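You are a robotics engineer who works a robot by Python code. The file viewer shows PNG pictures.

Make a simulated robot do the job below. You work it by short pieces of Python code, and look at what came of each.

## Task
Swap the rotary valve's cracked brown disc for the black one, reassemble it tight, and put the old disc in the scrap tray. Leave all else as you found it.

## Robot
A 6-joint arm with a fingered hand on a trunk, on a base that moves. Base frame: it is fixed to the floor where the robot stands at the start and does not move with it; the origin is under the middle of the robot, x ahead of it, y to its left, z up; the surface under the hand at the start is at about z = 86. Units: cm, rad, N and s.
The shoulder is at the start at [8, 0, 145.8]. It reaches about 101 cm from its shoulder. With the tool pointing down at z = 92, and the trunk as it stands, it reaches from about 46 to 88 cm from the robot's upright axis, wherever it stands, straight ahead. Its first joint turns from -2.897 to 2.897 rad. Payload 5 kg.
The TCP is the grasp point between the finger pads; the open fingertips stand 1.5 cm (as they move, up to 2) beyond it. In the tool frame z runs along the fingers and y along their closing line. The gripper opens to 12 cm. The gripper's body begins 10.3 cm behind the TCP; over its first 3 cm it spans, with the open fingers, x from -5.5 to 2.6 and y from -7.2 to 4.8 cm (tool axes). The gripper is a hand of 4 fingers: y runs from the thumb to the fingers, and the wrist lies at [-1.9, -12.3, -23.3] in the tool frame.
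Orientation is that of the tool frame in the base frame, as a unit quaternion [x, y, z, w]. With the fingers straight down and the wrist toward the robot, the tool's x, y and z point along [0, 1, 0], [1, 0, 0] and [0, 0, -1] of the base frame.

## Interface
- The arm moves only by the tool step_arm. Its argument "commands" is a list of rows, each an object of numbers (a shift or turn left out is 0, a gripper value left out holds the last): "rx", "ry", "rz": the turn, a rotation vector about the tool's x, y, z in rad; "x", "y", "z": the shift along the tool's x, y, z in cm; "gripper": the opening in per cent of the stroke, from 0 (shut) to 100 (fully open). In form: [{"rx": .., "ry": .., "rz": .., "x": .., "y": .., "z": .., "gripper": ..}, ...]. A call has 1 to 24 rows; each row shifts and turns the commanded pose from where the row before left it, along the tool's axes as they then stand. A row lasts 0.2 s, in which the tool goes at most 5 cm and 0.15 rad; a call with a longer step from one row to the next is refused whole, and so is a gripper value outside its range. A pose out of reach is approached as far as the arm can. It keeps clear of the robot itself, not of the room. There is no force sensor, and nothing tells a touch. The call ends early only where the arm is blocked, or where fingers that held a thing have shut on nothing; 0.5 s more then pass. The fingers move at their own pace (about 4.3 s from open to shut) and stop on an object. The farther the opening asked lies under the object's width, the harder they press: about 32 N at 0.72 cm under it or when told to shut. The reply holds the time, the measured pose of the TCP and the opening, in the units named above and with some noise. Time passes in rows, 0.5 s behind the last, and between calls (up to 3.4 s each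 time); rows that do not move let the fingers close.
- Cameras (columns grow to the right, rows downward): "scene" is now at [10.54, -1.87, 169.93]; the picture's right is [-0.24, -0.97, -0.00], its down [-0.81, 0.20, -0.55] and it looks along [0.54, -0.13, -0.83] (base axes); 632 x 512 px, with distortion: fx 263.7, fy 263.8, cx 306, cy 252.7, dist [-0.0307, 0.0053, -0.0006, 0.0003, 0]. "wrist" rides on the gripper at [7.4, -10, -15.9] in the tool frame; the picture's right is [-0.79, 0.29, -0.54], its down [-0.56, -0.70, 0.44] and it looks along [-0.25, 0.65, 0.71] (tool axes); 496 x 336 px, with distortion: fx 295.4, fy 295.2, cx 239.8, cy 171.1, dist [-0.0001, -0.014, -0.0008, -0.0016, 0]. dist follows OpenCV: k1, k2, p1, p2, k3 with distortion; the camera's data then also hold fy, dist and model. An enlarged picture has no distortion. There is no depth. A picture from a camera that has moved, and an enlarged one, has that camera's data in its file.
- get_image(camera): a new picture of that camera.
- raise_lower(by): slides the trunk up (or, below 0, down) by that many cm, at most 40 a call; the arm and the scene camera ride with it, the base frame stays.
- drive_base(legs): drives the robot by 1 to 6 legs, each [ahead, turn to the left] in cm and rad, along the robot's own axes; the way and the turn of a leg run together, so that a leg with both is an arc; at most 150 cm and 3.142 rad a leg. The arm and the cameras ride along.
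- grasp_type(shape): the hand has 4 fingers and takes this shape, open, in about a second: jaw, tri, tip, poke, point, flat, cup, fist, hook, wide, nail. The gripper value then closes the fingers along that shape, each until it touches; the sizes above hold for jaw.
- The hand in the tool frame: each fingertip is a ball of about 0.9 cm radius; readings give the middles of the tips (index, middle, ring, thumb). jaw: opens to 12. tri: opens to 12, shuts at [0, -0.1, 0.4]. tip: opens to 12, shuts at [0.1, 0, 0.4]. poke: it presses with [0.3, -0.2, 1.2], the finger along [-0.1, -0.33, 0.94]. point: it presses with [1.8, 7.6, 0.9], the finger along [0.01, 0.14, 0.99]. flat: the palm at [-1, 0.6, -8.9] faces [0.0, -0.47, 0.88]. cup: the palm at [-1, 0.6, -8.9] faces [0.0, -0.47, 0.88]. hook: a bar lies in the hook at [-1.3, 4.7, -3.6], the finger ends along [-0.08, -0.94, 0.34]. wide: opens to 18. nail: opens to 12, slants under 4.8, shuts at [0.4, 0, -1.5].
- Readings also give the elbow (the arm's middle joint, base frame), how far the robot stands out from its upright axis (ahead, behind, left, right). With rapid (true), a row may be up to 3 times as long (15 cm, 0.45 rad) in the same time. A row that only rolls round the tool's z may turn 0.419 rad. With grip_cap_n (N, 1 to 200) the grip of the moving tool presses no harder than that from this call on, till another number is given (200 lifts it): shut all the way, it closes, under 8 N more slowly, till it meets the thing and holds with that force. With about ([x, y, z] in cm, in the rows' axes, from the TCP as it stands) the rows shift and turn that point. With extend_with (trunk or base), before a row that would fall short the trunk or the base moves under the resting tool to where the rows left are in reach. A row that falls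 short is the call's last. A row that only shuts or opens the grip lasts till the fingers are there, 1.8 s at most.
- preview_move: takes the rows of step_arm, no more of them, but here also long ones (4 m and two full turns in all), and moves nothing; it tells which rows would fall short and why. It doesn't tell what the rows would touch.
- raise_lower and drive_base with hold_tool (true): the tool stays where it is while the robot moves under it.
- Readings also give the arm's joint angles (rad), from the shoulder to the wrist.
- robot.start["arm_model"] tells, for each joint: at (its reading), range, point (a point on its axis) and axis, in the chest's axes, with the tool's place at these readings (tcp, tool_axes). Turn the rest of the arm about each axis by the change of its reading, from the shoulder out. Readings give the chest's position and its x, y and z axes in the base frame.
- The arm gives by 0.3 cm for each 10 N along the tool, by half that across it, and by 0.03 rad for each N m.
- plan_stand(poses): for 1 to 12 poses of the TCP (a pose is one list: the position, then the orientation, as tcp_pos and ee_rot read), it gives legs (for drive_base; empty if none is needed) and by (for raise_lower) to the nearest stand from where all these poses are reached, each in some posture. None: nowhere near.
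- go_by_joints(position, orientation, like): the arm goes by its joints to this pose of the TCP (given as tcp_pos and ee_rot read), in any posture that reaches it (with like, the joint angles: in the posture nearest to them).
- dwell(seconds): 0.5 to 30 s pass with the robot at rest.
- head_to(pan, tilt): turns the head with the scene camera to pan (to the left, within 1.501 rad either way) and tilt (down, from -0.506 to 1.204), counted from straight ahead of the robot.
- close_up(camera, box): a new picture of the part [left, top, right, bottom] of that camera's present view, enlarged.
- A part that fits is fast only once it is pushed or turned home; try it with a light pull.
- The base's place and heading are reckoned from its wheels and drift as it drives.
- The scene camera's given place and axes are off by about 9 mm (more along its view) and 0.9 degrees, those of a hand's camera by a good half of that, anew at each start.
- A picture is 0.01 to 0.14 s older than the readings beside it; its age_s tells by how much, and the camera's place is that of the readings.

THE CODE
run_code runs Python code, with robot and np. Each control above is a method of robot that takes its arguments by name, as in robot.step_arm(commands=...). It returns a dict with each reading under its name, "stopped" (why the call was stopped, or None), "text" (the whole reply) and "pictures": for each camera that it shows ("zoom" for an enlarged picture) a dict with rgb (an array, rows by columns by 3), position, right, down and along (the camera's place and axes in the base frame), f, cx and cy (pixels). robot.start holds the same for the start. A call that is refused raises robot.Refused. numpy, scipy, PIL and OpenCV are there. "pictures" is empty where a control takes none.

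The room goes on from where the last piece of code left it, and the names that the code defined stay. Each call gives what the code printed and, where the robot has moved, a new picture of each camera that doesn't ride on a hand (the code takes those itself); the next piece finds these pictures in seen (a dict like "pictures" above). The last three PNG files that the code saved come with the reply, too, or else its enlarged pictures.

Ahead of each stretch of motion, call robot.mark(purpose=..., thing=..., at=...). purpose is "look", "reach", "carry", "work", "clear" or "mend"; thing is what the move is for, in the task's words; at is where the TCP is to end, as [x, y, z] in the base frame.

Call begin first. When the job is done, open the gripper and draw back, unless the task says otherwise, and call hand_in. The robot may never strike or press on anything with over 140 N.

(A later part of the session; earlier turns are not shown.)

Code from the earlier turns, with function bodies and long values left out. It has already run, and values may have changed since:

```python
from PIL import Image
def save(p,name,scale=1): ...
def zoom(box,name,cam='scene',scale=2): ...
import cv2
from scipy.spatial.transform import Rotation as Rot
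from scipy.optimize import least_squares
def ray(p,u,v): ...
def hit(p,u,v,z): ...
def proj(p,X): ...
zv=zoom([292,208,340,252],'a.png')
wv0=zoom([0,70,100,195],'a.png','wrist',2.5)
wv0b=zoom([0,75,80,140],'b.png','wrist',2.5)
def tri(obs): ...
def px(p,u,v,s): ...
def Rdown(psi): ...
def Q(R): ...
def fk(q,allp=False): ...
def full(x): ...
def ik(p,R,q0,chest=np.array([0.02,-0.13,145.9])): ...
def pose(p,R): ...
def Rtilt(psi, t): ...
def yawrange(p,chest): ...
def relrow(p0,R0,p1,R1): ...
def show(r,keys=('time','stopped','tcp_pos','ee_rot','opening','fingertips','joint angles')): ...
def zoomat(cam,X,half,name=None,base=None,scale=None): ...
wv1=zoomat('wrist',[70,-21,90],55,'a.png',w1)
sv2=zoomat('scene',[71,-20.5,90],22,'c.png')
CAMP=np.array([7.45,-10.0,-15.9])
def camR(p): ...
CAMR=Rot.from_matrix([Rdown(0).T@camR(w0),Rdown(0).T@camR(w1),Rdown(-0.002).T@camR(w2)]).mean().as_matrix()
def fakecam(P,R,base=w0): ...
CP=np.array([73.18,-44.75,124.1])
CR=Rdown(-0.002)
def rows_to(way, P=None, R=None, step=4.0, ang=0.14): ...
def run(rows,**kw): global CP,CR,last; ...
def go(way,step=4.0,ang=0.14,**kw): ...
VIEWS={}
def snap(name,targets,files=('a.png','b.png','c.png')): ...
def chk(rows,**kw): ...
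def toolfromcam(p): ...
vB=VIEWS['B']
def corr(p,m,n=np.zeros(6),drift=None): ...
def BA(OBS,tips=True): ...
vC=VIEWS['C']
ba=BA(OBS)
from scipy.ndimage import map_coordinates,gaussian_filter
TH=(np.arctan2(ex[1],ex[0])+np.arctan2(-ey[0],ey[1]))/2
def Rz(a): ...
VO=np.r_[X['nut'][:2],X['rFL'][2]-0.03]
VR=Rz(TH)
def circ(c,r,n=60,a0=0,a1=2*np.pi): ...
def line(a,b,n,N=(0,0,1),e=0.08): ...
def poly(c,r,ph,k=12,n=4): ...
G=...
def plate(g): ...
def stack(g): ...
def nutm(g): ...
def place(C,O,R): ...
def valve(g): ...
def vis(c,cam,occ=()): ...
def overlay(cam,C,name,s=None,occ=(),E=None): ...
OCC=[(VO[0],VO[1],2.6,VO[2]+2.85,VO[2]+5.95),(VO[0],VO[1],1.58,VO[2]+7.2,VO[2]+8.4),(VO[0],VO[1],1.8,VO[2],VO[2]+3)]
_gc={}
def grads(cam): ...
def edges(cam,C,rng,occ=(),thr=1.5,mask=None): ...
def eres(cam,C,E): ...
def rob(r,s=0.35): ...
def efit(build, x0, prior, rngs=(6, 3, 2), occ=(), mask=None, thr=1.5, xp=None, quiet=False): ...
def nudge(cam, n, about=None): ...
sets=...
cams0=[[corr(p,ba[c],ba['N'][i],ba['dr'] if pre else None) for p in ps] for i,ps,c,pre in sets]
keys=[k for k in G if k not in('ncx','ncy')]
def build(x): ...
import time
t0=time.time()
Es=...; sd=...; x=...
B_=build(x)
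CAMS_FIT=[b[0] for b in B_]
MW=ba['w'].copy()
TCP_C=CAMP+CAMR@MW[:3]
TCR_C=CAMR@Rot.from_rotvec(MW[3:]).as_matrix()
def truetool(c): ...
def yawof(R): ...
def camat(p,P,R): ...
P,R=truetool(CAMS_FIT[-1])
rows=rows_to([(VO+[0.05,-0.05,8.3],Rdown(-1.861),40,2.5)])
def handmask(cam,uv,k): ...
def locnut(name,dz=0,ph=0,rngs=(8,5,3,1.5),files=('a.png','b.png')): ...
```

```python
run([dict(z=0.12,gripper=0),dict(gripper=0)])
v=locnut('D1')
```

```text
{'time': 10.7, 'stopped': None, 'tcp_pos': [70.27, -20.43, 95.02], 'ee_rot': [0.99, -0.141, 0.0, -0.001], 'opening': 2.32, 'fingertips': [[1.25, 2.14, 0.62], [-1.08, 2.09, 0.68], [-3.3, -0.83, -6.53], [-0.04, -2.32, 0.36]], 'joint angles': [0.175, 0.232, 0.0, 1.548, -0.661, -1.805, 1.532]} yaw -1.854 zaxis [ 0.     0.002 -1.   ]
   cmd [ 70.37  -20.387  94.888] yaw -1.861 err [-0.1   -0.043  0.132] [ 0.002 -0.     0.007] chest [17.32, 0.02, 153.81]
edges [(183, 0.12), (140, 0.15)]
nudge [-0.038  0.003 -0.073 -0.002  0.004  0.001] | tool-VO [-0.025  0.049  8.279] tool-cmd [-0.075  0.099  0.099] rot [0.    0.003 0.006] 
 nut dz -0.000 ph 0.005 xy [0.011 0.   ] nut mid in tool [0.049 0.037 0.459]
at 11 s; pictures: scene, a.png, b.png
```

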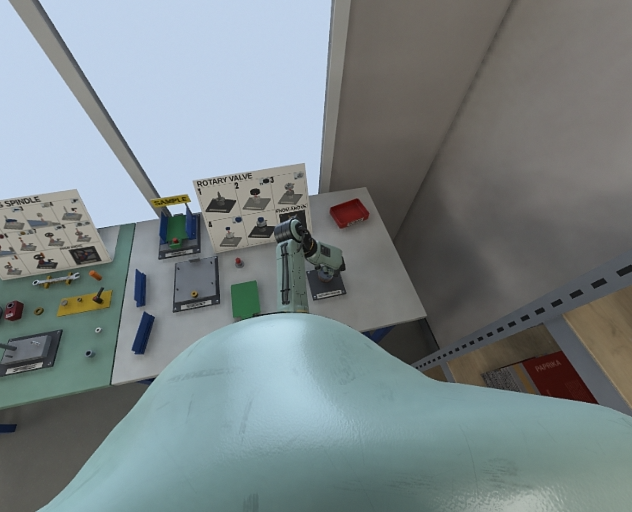

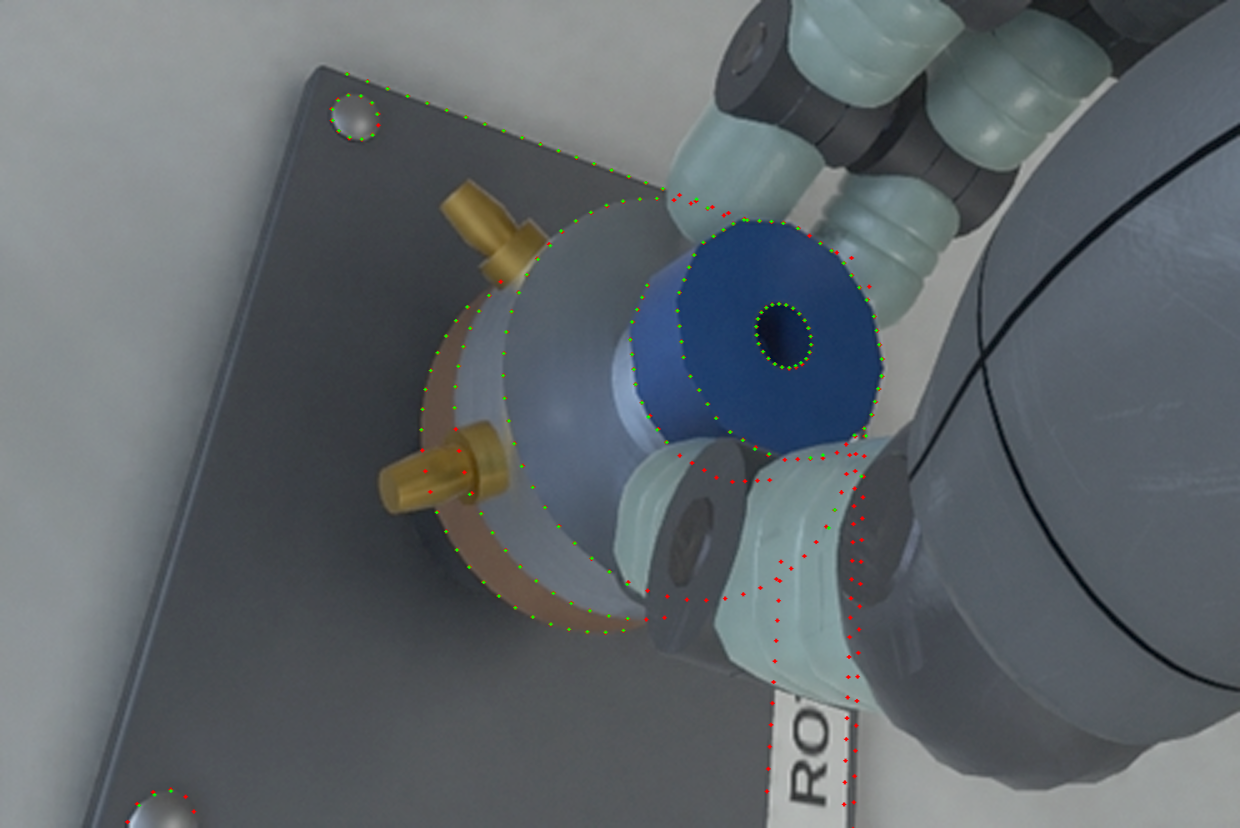

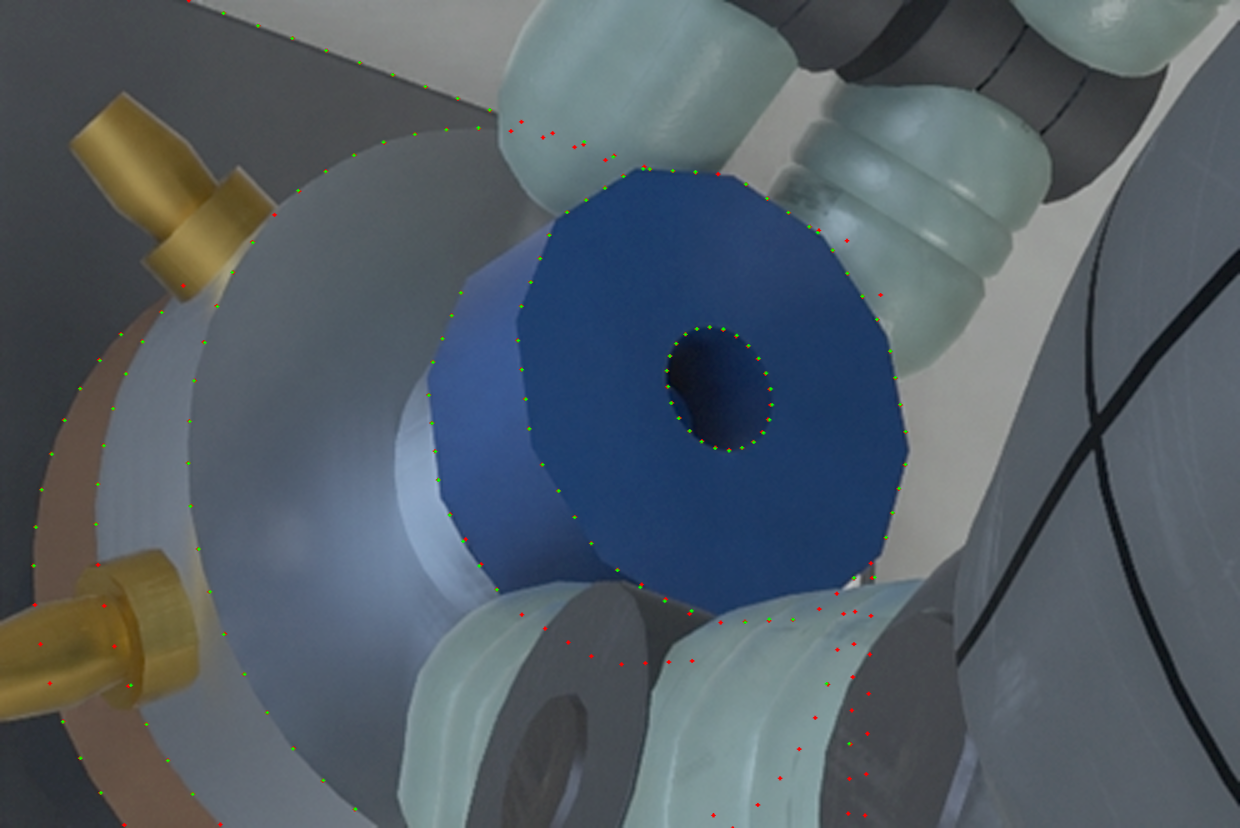

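```python
robot.mark(purpose='work',thing='blue nut of the rotary valve (unscrew)',at=CP.round(2).tolist())
run([dict(rz=-0.12),dict(rz=-0.18)]+[dict(rz=-0.25)]*5)
v=locnut('E',0.05,1.55)
```

```text
{'time': 12.6, 'stopped': None, 'tcp_pos': [70.16, -20.47, 95.08], 'ee_rot': [0.805, 0.593, 0.0, 0.001], 'opening': 1.95, 'fingertips': [[1.21, 1.9, 0.5], [-1.03, 1.95, 0.5], [-3.26, -0.58, -7.7], [-0.02, -2.09, 0.25]], 'joint angles': [0.524, -0.007, 0.0, 1.845, 0.141, -1.204, -0.229]} yaw -0.301 zaxis [ 0.001 -0.002 -1.   ]
   cmd [ 70.37  -20.387  94.888] yaw -0.311 err [-0.21  -0.083  0.192] [-0.002 -0.001  0.01 ] chest [17.22, 0.01, 153.76]
edges [(171, 0.12), (129, 0.16)]
nudge [ 0.123  0.24  -0.033 -0.003 -0.003  0.001] | tool-VO [-0.046  0.014  8.271] tool-cmd [-0.096  0.064  0.091] rot [-0.004 -0.005  0.009] 
 nut dz 0.086 ph 1.566 xy [-0.034  0.03 ] nut mid in tool [0.02  0.005 0.365]
at 13 s; pictures: scene, a.png, b.png
```

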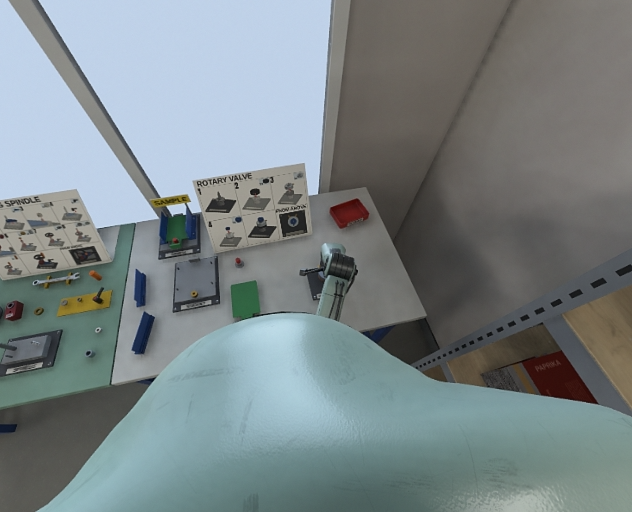

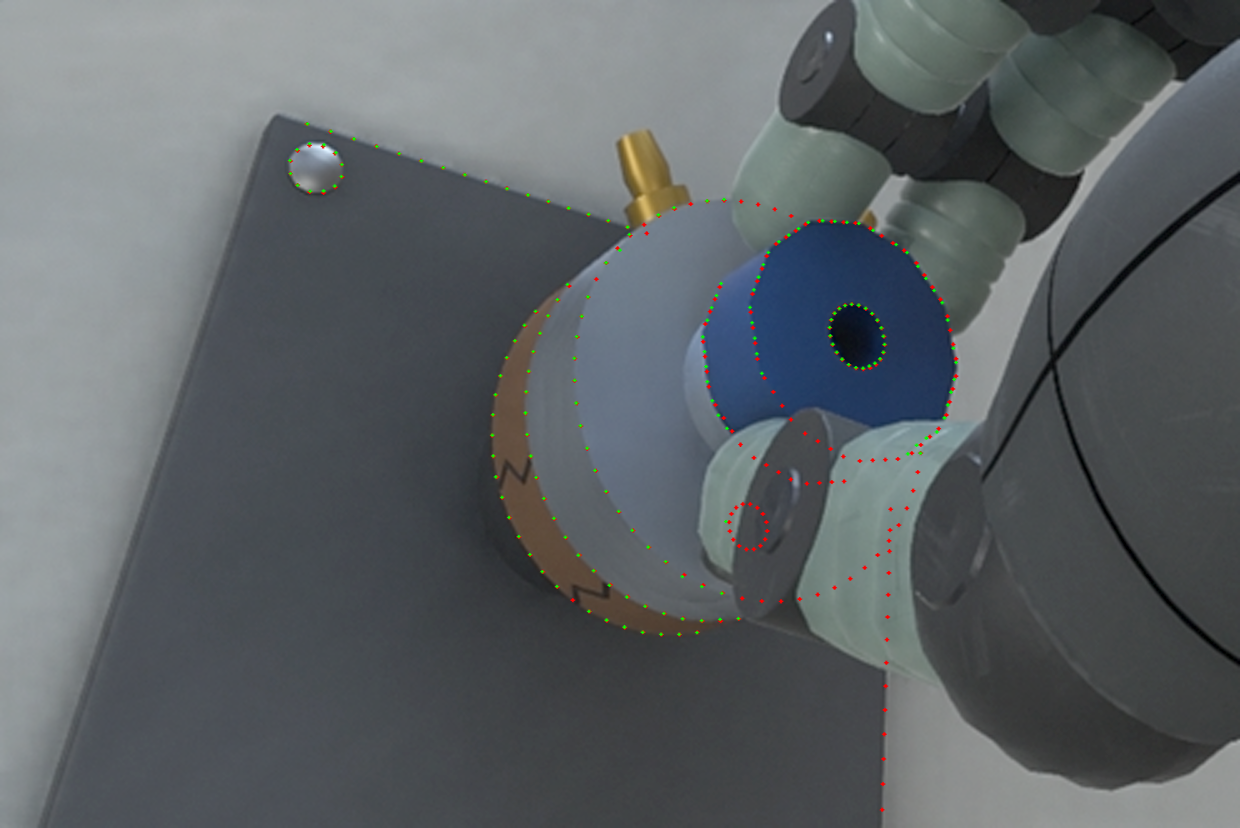

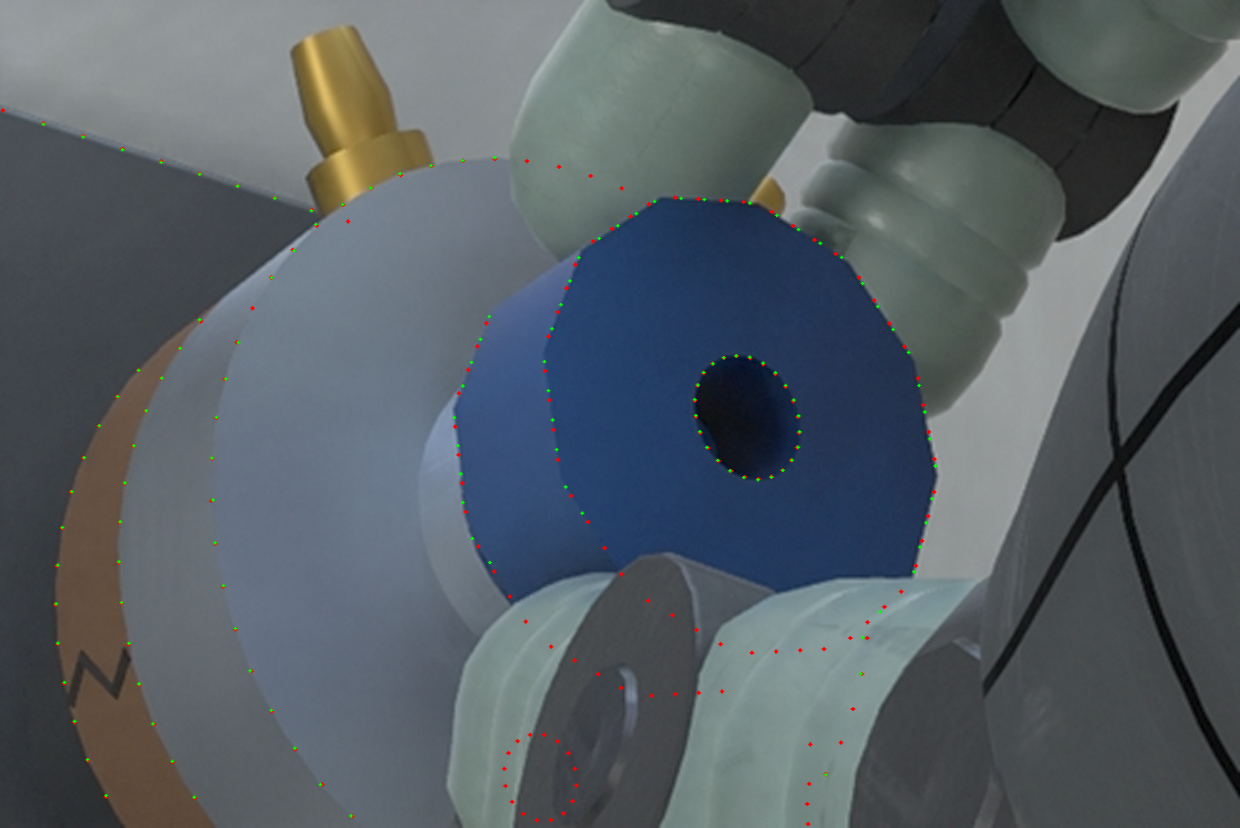

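```python
def locnut(name,dz=0,ph=0,rngs=(8,5,3,1.5),files=('a.png','b.png'),sxy=0.002,new=True):
    v=snap(name,[(VO+[-1,0,2],85),(VO+[0,0,7.3+dz],45)],()) if new else VIEWS[name]
    cs=[corr(p,MW) for p in v['z']]
    def build(x):
        g=dict(G);g['zn']+=x[6];g['zk']+=x[6];g['ph']=x[7];g['ncx']=x[8];g['ncy']=x[9];C=valve(g)
        return [(nudge(c,x[:6]),C) for c in cs]
    occ=lambda x:[OCC[0],OCC[2],(VO[0],VO[1],1.58,VO[2]+7.2+x[6],VO[2]+8.4+x[6])]
    x,sd,Es=efit(build,np.r_[np.zeros(6),dz,ph,0,0],[.15]*3+[.004]*3+[.3,.3,sxy,sxy],rngs,occ,handmask)
    B=build(x)
    for b,E,f in zip(B,Es,files): overlay(*b,f,occ=occ(x),E=E)
    P,R=truetool(B[0][0]);v['P']=P;v['R']=R;v['cams']=[b[0] for b in B];v['x']=x
    print(name,'nudge',x[:6],'| tool-VO',P-VO,'tool-cmd',P-v['CP'],'rot',Rot.from_matrix(R@v['CR'].T).as_rotvec(),'\n nut dz %.3f ph %.3f xy'%(x[6],x[7]),x[8:],'nut mid in tool',R.T@(VO+VR@[x[8],x[9],7.82+x[6]]-P))
    return v
locnut('D1',0,0,files=(),new=False);locnut('E',0.05,1.55,files=(),new=False)
run([dict(rz=-0.14,z=-0.08)]+[dict(rz=-0.25)]*6+[dict(rz=-0.16)])
v=locnut('F',0.1,3.35)
```

```text
edges [(183, 0.12), (139, 0.15)]
D1 nudge [-0.043  0.002 -0.083 -0.003  0.002  0.002] | tool-VO [-0.033  0.049  8.268] tool-cmd [-0.083  0.099  0.088] rot [-0.     0.002  0.006] 
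 nut dz -0.013 ph 0.005 xy [ 0.001 -0.001] nut mid in tool [0.047 0.038 0.462]
edges [(174, 0.13), (129, 0.19)]
E nudge [ 0.132  0.235 -0.049 -0.002 -0.002 -0.   ] | tool-VO [-0.036  0.009  8.255] tool-cmd [-0.086  0.059  0.075] rot [-0.004 -0.005  0.007] 
 nut dz 0.030 ph 1.566 xy [-0.002 -0.001] nut mid in tool [0.002 0.034 0.405]
{'time': 14.6, 'stopped': None, 'tcp_pos': [70.22, -20.61, 95.06], 'ee_rot': [0.038, 0.999, 0.002, 0.005], 'opening': 1.9, 'fingertips': [[1.21, 1.9, 0.5], [-1.15, 1.76, 0.42], [-3.27, -0.56, -7.78], [0.17, -2.19, 0.33]], 'joint angles': [0.628, 0.478, 0.0, 1.175, 0.593, -1.955, -1.981]} yaw 1.495 zaxis [ 0.01   0.004 -1.   ]
   cmd [ 70.37  -20.387  94.968] yaw 1.489 err [-0.15  -0.223  0.092] [ 0.004 -0.01   0.006] chest [17.46, 0.06, 153.78]
edges [(267, 0.13), (147, 0.22)]
F nudge [-0.078  0.282 -0.084  0.002 -0.002 -0.004] | tool-VO [0.108 0.089 8.286] tool-cmd [0.058 0.139 0.026] rot [ 0.006 -0.012  0.002] 
 nut dz 0.046 ph 3.294 xy [-0.001 -0.   ] nut mid in tool [ 0.107 -0.101  0.418]
at 15 s; pictures: scene, a.png, b.png
```

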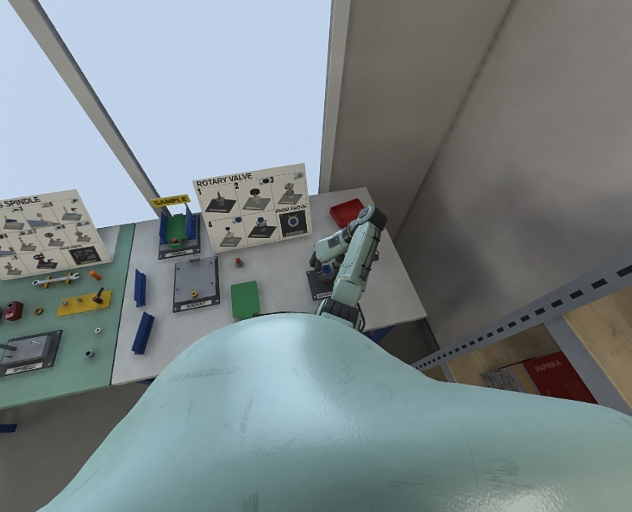

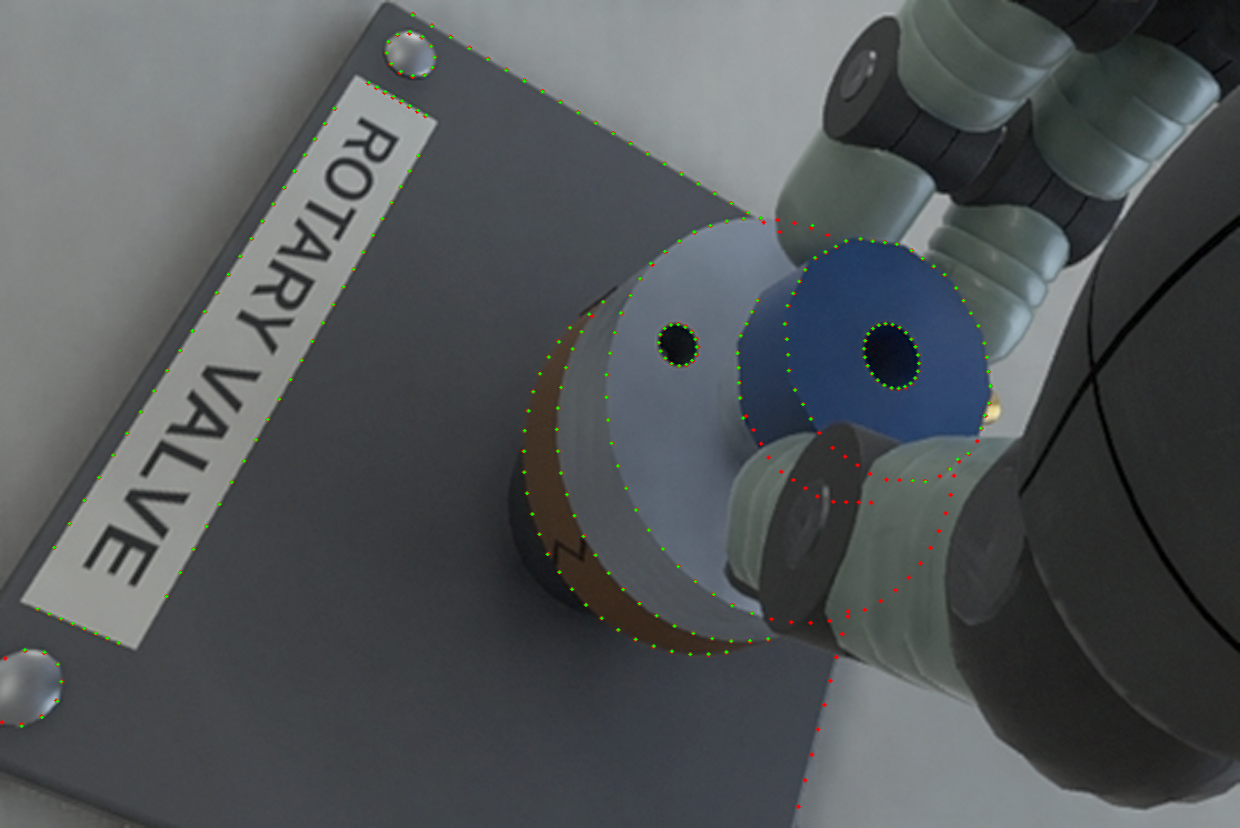

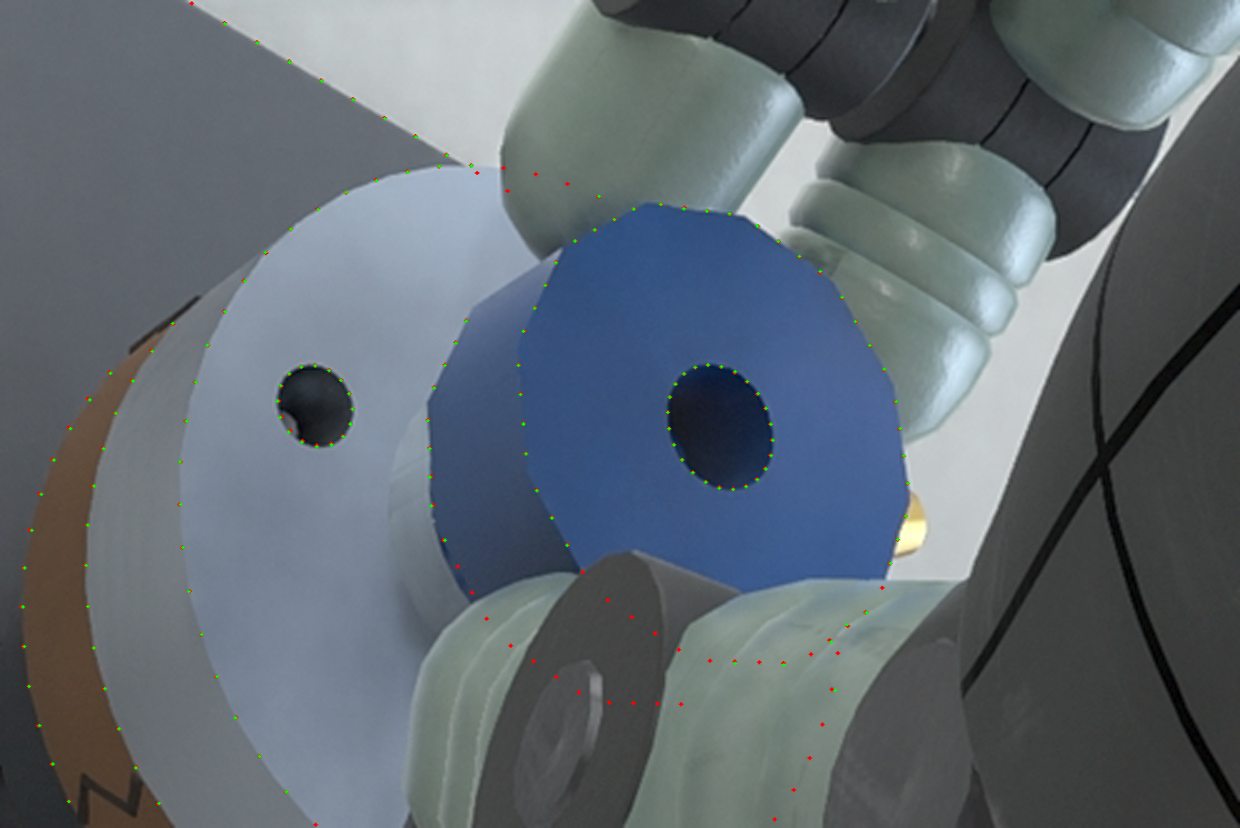

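```python
def roll(dpsi,mx=0.3):
    # rows that roll the tool by dpsi (yaw), easing in and out
    n=int(np.ceil(abs(dpsi)/mx+0.9));w=np.ones(max(n,1))
    if n>=3: w[0]=w[-1]=0.55
    return [dict(rz=float(-dpsi*a/w.sum())) for a in w]
def flat_near(ph,psi,side=0):
    b=TH+ph+np.pi/12;k=(psi-b)/(np.pi/6)
    k=np.round(k) if side==0 else (np.ceil(k) if side>0 else np.floor(k))
    return b+k*np.pi/6
def shiftrow(dP,R=None,**kw):
    d=(CR if R is None else R).T@np.array(dP,float);return dict(x=float(d[0]),y=float(d[1]),z=float(d[2]),**kw)
OFF=np.array([0.04,-0.08,0])
def unscrew(ph,dz,name,lo=-2.25,hi=1.5,lift=0.16):
    psi=flat_near(ph,lo,+1)
    rows=[dict(gripper=40)]+roll(psi-yawof(CR),0.33)
    rows+=[shiftrow(VO+OFF+[0,0,8.16+dz]-CP,Rdown(psi),gripper=30),dict(gripper=0)]
    if not chk(rows): return
    r=run(rows,grip_cap_n=18)
    if r['stopped']: return
    va=locnut(name+'a',dz,ph,files=('a.png',))
    d=hi-psi
    rows=[dict(rz=-0.14,z=-lift/2)]+roll(d-0.28,0.3)+[dict(rz=-0.14,z=-lift/2)]
    n=len(rows)-2
    for q in rows[1:-1]: q['rz']=-(d-0.28)/n
    if not chk(rows): return
    r=run(rows)
    return locnut(name+'b',dz+d*0.02,va['x'][7]+d,files=('b.png','c.png'))
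v=unscrew(3.294,0.06,'U2')
```

```text
preview: every row is in reach
{'time': 21.3, 'stopped': None, 'tcp_pos': [70.28, -20.28, 95.06], 'ee_rot': [0.947, -0.322, 0.001, 0.002], 'opening': 2.48, 'fingertips': [[1.05, 2.0, 0.45], [-1.07, 1.92, 0.38], [-3.33, -0.82, -7.0], [0.06, -2.19, 0.24]], 'joint angles': [0.187, 0.347, 0.0, 1.381, -0.627, -1.976, 1.864]} yaw -2.226 zaxis [ 0.001 -0.004 -1.   ]
   cmd [ 70.36  -20.417  94.928] yaw -2.232 err [-0.08   0.137  0.132] [-0.004 -0.001  0.006] chest [17.38, -0.02, 153.73]
edges [(169, 0.14), (138, 0.13)]
U2a nudge [-0.099 -0.093 -0.011  0.002  0.003  0.001] | tool-VO [-0.155  0.062  8.241] tool-cmd [-0.195  0.142  0.021] rot [-0.003  0.003  0.006] 
 nut dz 0.048 ph 3.300 xy [ 0.    -0.002] nut mid in tool [ 0.162 -0.045  0.372]
preview: every row is in reach
{'time': 24.9, 'stopped': None, 'tcp_pos': [70.37, -20.47, 95.14], 'ee_rot': [0.032, 0.999, 0.002, 0.004], 'opening': 2.27, 'fingertips': [[1.14, 1.95, 0.45], [-1.11, 1.85, 0.44], [-3.33, -0.48, -7.82], [0.04, -2.28, 0.3]], 'joint angles': [0.627, 0.482, 0.0, 1.171, 0.593, -1.958, -1.986]} yaw 1.507 zaxis [ 0.008  0.004 -1.   ]
   cmd [ 70.36  -20.417  95.088] yaw 1.500 err [ 0.01  -0.053  0.052] [ 0.004 -0.008  0.007] chest [17.4, -0.1, 153.67]
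edges [(261, 0.15), (150, 0.26)]
U2b nudge [-0.087  0.327 -0.019  0.003 -0.006 -0.001] | tool-VO [0.143 0.127 8.365] tool-cmd [ 0.103  0.207 -0.015] rot [ 0.005 -0.014  0.001] 
 nut dz 0.121 ph 7.006 xy [-0.003  0.   ] nut mid in tool [ 0.142 -0.139  0.421]
at 25 s; pictures: scene, a.png, b.png, c.png
```

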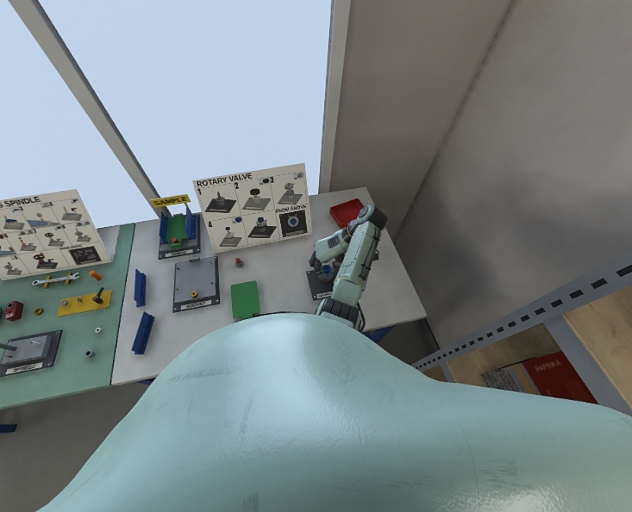

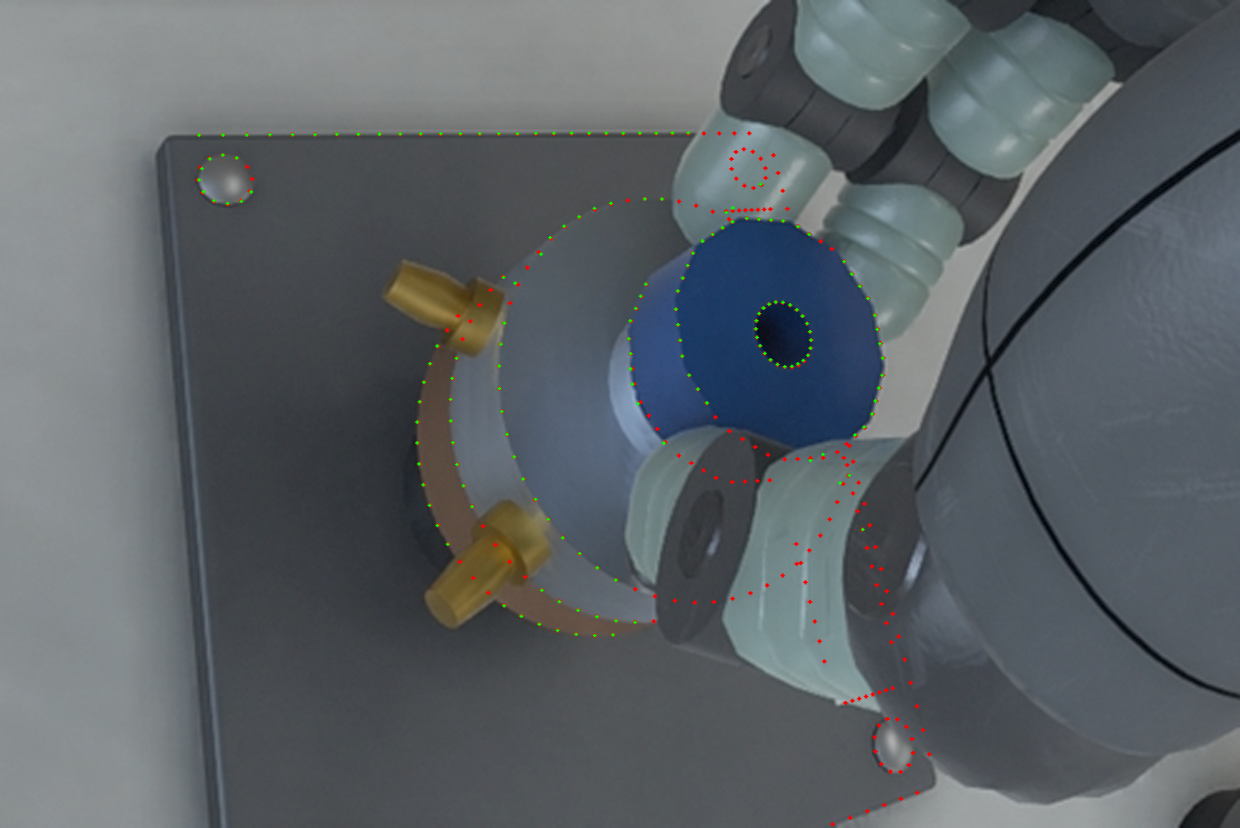

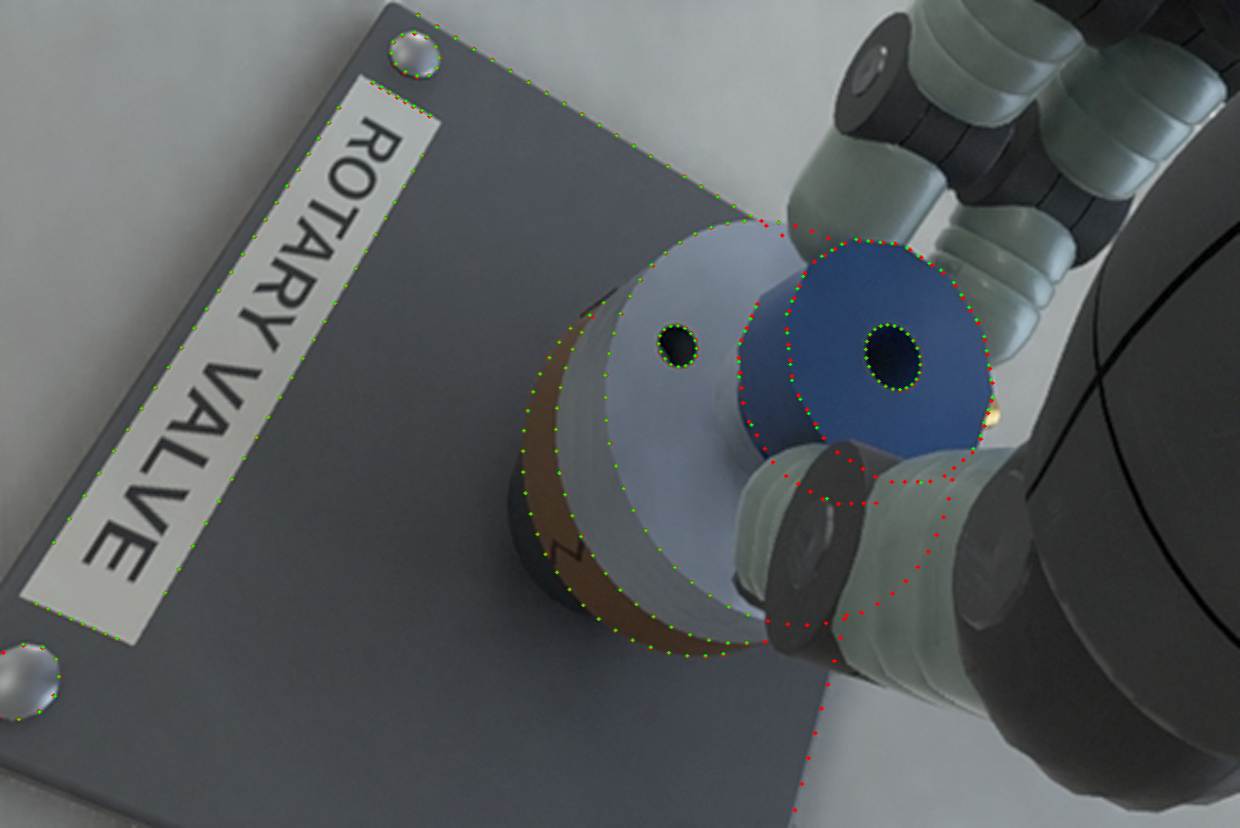

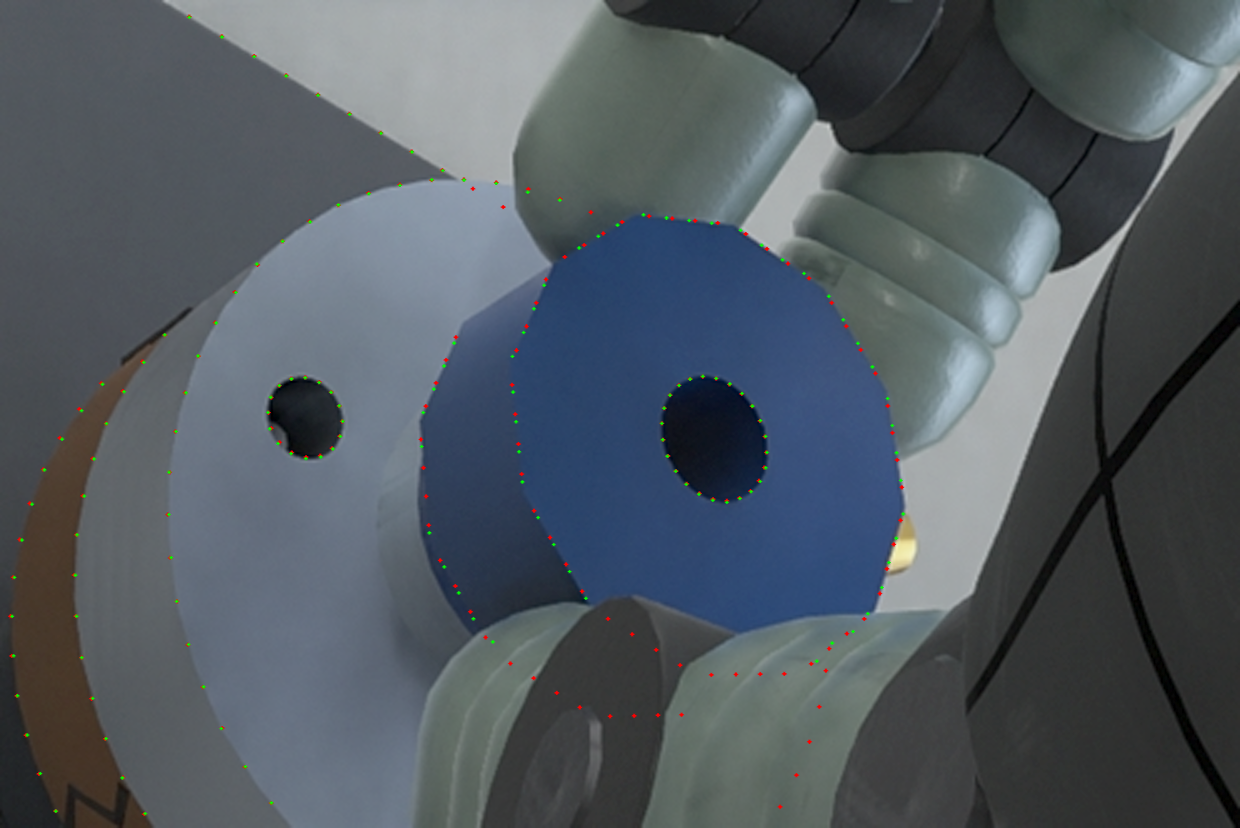

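```python
cB=CAMS_FIT[5]
for z in (7.0,7.2,7.4,7.6): print(z,(proj(cB,VO+[0,0,z])+.5)*2.5-.5)
for z in (5.0,5.2,5.4,5.6): print('pin',z,(proj(cB,VO+VR@[-1.9,0,z])+.5)*2.5-.5)
def crop(cam,X,half,name,s=8,gam=0.6,C=None):
    u,w=proj(cam,X)[0];u0,w0_=int(u-half),int(w-half)
    im=cv2.warpAffine(cam['rgb'],np.array([[s,0,-(u0-.5)*s-.5],[0,s,-(w0_-.5)*s-.5]],float),(2*half*s,2*half*s),flags=cv2.INTER_CUBIC)
    im=(255*(im/255.)**gam).astype(np.uint8)
    for c in (C or []):
        for a,b in (proj(cam,c)-[u0,w0_]+.5)*s-.5: cv2.circle(im,(int(a*16),int(b*16)),24,(255,0,0),-1,cv2.LINE_AA,4)
    if name: Image.fromarray(im).save(name)
    return im
v=unscrew(7.006,0.13,'U3',lift=0.22)
crop(cB,VO+VR@[-0.8,0,7],55,'d.png',C=[circ(VO+[0,0,7.4],0.3,16)[0],circ(VO+VR@[-1.9,0,5.3],0.15,12)[0]]);
```

```text
7.0 [[679.093 567.424]]
7.2 [[683.291 565.215]]
7.4 [[687.534 562.983]]
7.6 [[691.821 560.727]]
pin 5.0 [[718.516 692.406]]
pin 5.2 [[722.709 690.926]]
pin 5.4 [[726.945 689.433]]
pin 5.6 [[731.224 687.924]]
preview: every row is in reach
{'time': 31.7, 'stopped': None, 'tcp_pos': [70.19, -20.26, 94.97], 'ee_rot': [0.954, -0.301, -0.001, 0.0], 'opening': 2.41, 'fingertips': [[1.12, 2.15, 0.47], [-1.16, 1.98, 0.4], [-3.37, -0.79, -7.2], [0.0, -2.28, 0.29]], 'joint angles': [0.183, 0.333, 0.0, 1.401, -0.632, -1.96, 1.82]} yaw -2.182 zaxis [-0.002  0.001 -1.   ]
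   cmd [ 70.36  -20.417  94.998] yaw -2.185 err [-0.17   0.157 -0.028] [0.001 0.002 0.003] chest [17.4, 0.02, 153.7]
edges [(170, 0.13), (141, 0.15)]
U3a nudge [-0.104 -0.148 -0.104 -0.     0.002  0.   ] | tool-VO [-0.13   0.084  8.279] tool-cmd [-0.17   0.164 -0.011] rot [0.001 0.004 0.004] 
 nut dz 0.120 ph 7.007 xy [ 0.001 -0.003] nut mid in tool [ 0.159 -0.004  0.338]
preview: every row is in reach
{'time': 35.5, 'stopped': None, 'tcp_pos': [70.51, -20.59, 95.1], 'ee_rot': [0.033, 0.999, 0.0, 0.005], 'opening': 2.39, 'fingertips': [[1.22, 2.0, 0.37], [-1.15, 1.88, 0.39], [-3.26, -0.53, -7.81], [0.08, -2.23, 0.32]], 'joint angles': [0.625, 0.482, 0.0, 1.176, 0.59, -1.958, -1.984]} yaw 1.505 zaxis [ 0.01 -0.   -1.  ]
   cmd [ 70.36  -20.417  95.218] yaw 1.500 err [ 0.15  -0.173 -0.118] [-0.    -0.01   0.005] chest [17.43, -0.1, 153.72]
edges [(170, 0.15), (39, 0.25)]
U3b nudge [ 0.002  0.295  0.089  0.007 -0.001  0.002] | tool-VO [0.206 0.047 8.367] tool-cmd [ 0.166  0.127 -0.143] rot [ 0.007 -0.009  0.004] 
 nut dz 0.388 ph 10.882 xy [-0.002  0.001] nut mid in tool [ 0.205 -0.061  0.156]
at 35 s; pictures: scene, b.png, c.png, d.png
```

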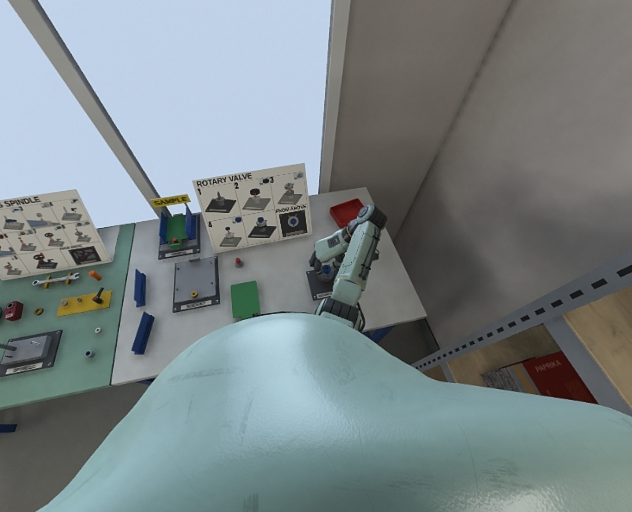

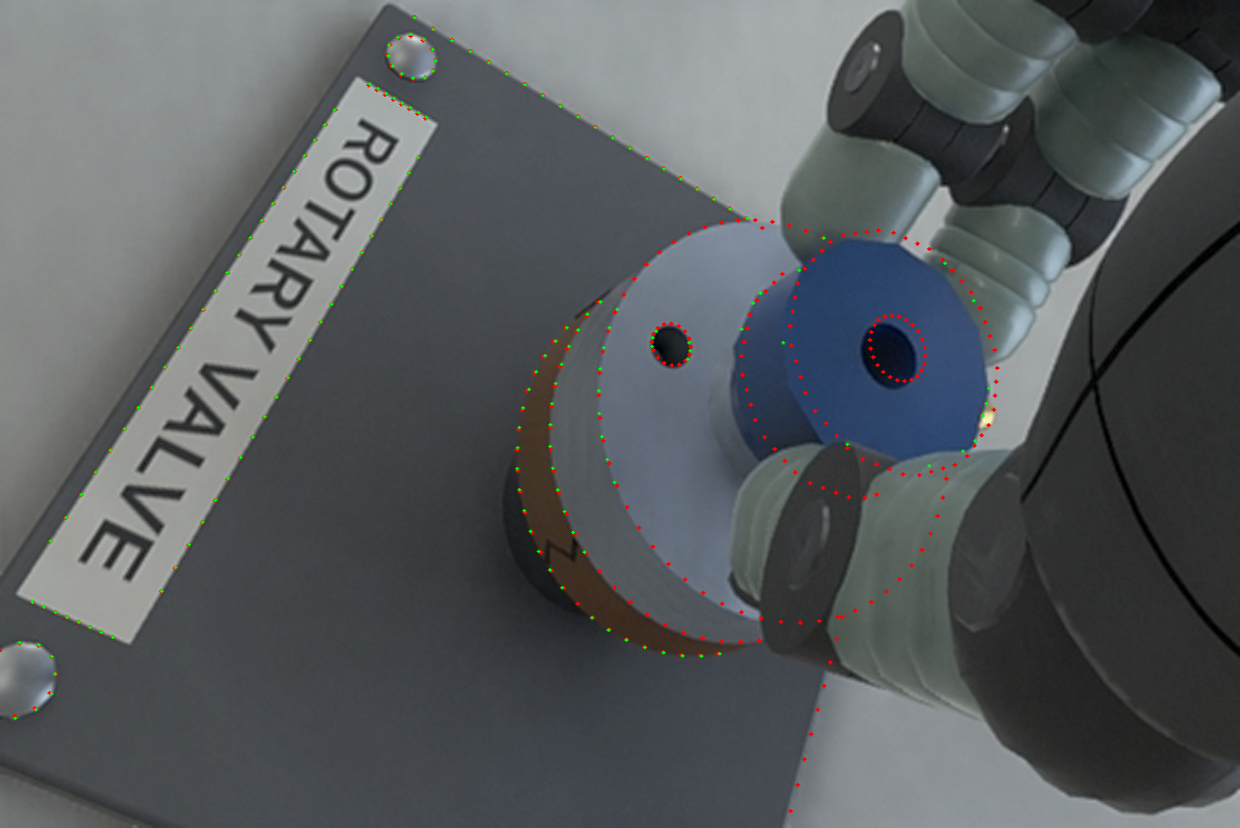

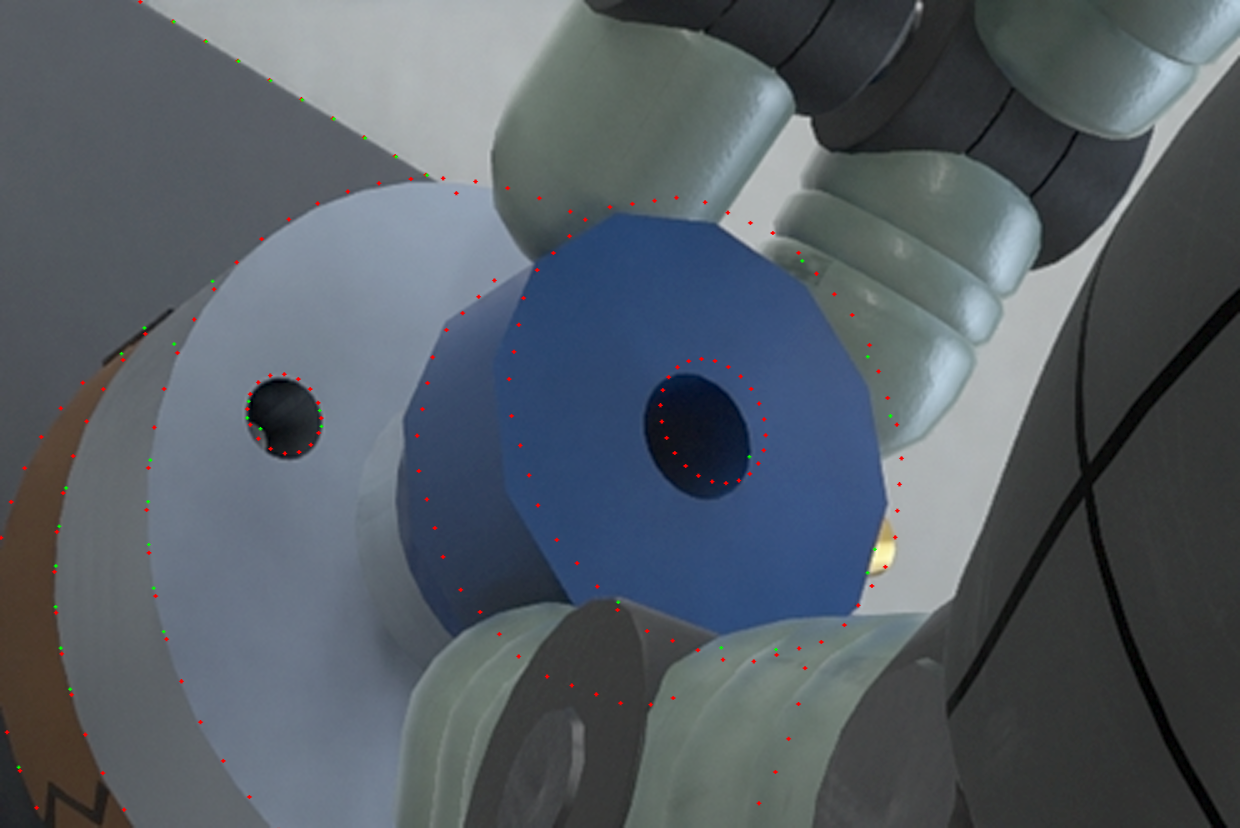

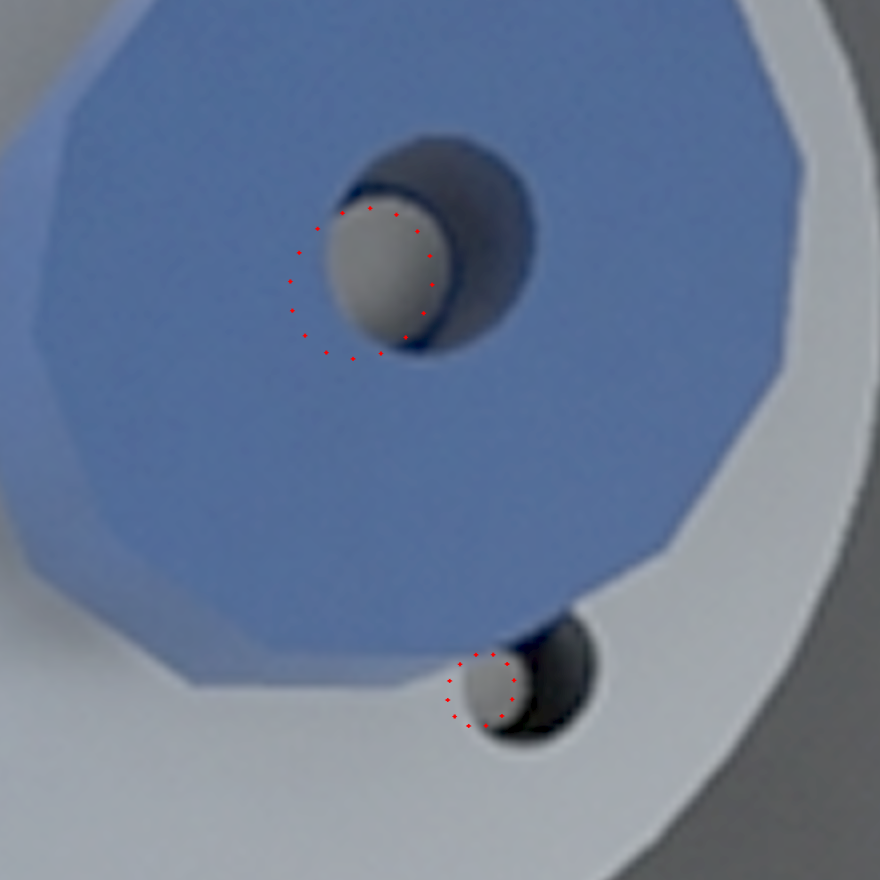

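```python
def coarse(cam,C,occ=(),mask=None,rad=18):
    gx,gy=grads(cam);H,W=cam['rgb'].shape[:2];UV=[];NN=[];D=[]
    for k,c in C.items():
        m=vis(c,cam,occ);uv=proj(cam,c[0]);tg=proj(cam,c[0]+1e-3*c[1])-uv;tg/=np.linalg.norm(tg,axis=1)[:,None]+1e-12
        m&=(uv[:,0]>3)&(uv[:,0]<W-4)&(uv[:,1]>3)&(uv[:,1]<H-4)
        if mask is not None: m&=mask(cam,uv,k)
        UV.append(uv[m]);NN.append(np.stack([-tg[m,1],tg[m,0]],1));D.append((c[0][m]-cam['position'])@np.array(cam['along']))
    uv=np.concatenate(UV);nn=np.concatenate(NN);d=np.median(np.concatenate(D))
    sh=np.array([(a,b) for a in range(-rad,rad+1) for b in range(-rad,rad+1)])
    U=np.clip(np.round(uv[None,:,0]+sh[:,0:1]).astype(int),0,W-1);V_=np.clip(np.round(uv[None,:,1]+sh[:,1:2]).astype(int),0,H-1)
    gn=sum((gx[c][V_,U]*nn[:,0]+gy[c][V_,U]*nn[:,1])**2 for c in range(3))**.5
    gt=sum((-gx[c][V_,U]*nn[:,1]+gy[c][V_,U]*nn[:,0])**2 for c in range(3))**.5
    sc=np.clip(gn-1.5*gt,0,6).mean(1);b=sh[sc.argmax()]
    return (b[0]*np.array(cam['right'])+b[1]*np.array(cam['down']))*d/cam['f']  # shift of the model
def locnut(name,dz=0,ph=0,rngs=(7,5,3,1.5),files=('a.png','b.png'),sxy=0.002,new=True):
    v=snap(name,[(VO+[-1,0,2],85),(VO+[0,0,7.3+dz],45)],()) if new else VIEWS[name]
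    cs=[corr(p,MW) for p in v['z']]
    def build(x):
        g=dict(G);g['zn']+=x[6];g['zk']+=x[6];g['ph']=x[7];g['ncx']=x[8];g['ncy']=x[9];C=valve(g)
        return [(nudge(c,x[:6]),C) for c in cs]
    occ=lambda x:[OCC[0],OCC[2],(VO[0],VO[1],1.58,VO[2]+7.2+x[6],VO[2]+8.4+x[6])]
    xp=np.r_[np.zeros(6),dz,ph,0,0];x0=xp.copy();x0[:3]=-coarse(*build(xp)[0],occ(xp),handmask)
    x,sd,Es=efit(build,x0,[.15]*3+[.004]*3+[.3,.3,sxy,sxy],rngs,occ,handmask,xp=xp)
    B=build(x)
    for b,E,f in zip(B,Es,files): overlay(*b,f,occ=occ(x),E=E)
    P,R=truetool(B[0][0]);v['P']=P;v['R']=R;v['cams']=[b[0] for b in B];v['x']=x
    print(name,'nudge',x[:6],'| tool-VO',P-VO,'tool-cmd',P-v['CP'],'rot',Rot.from_matrix(R@v['CR'].T).as_rotvec(),'\n nut dz %.3f ph %.3f xy'%(x[6],x[7]),x[8:],'nut mid in tool',R.T@(VO+VR@[x[8],x[9],7.82+x[6]]-P))
    return v
v=locnut('U3b',0.2,10.68,new=False)
```

```text
edges [(261, 0.12), (143, 0.22)]
U3b nudge [-0.019  0.309  0.12   0.003 -0.003  0.002] | tool-VO [0.178 0.07  8.399] tool-cmd [ 0.138  0.15  -0.111] rot [ 0.003 -0.012  0.003] 
 nut dz 0.195 ph 10.671 xy [-0.002  0.   ] nut mid in tool [ 0.18  -0.083  0.382]
at 35 s; pictures: a.png, b.png
```

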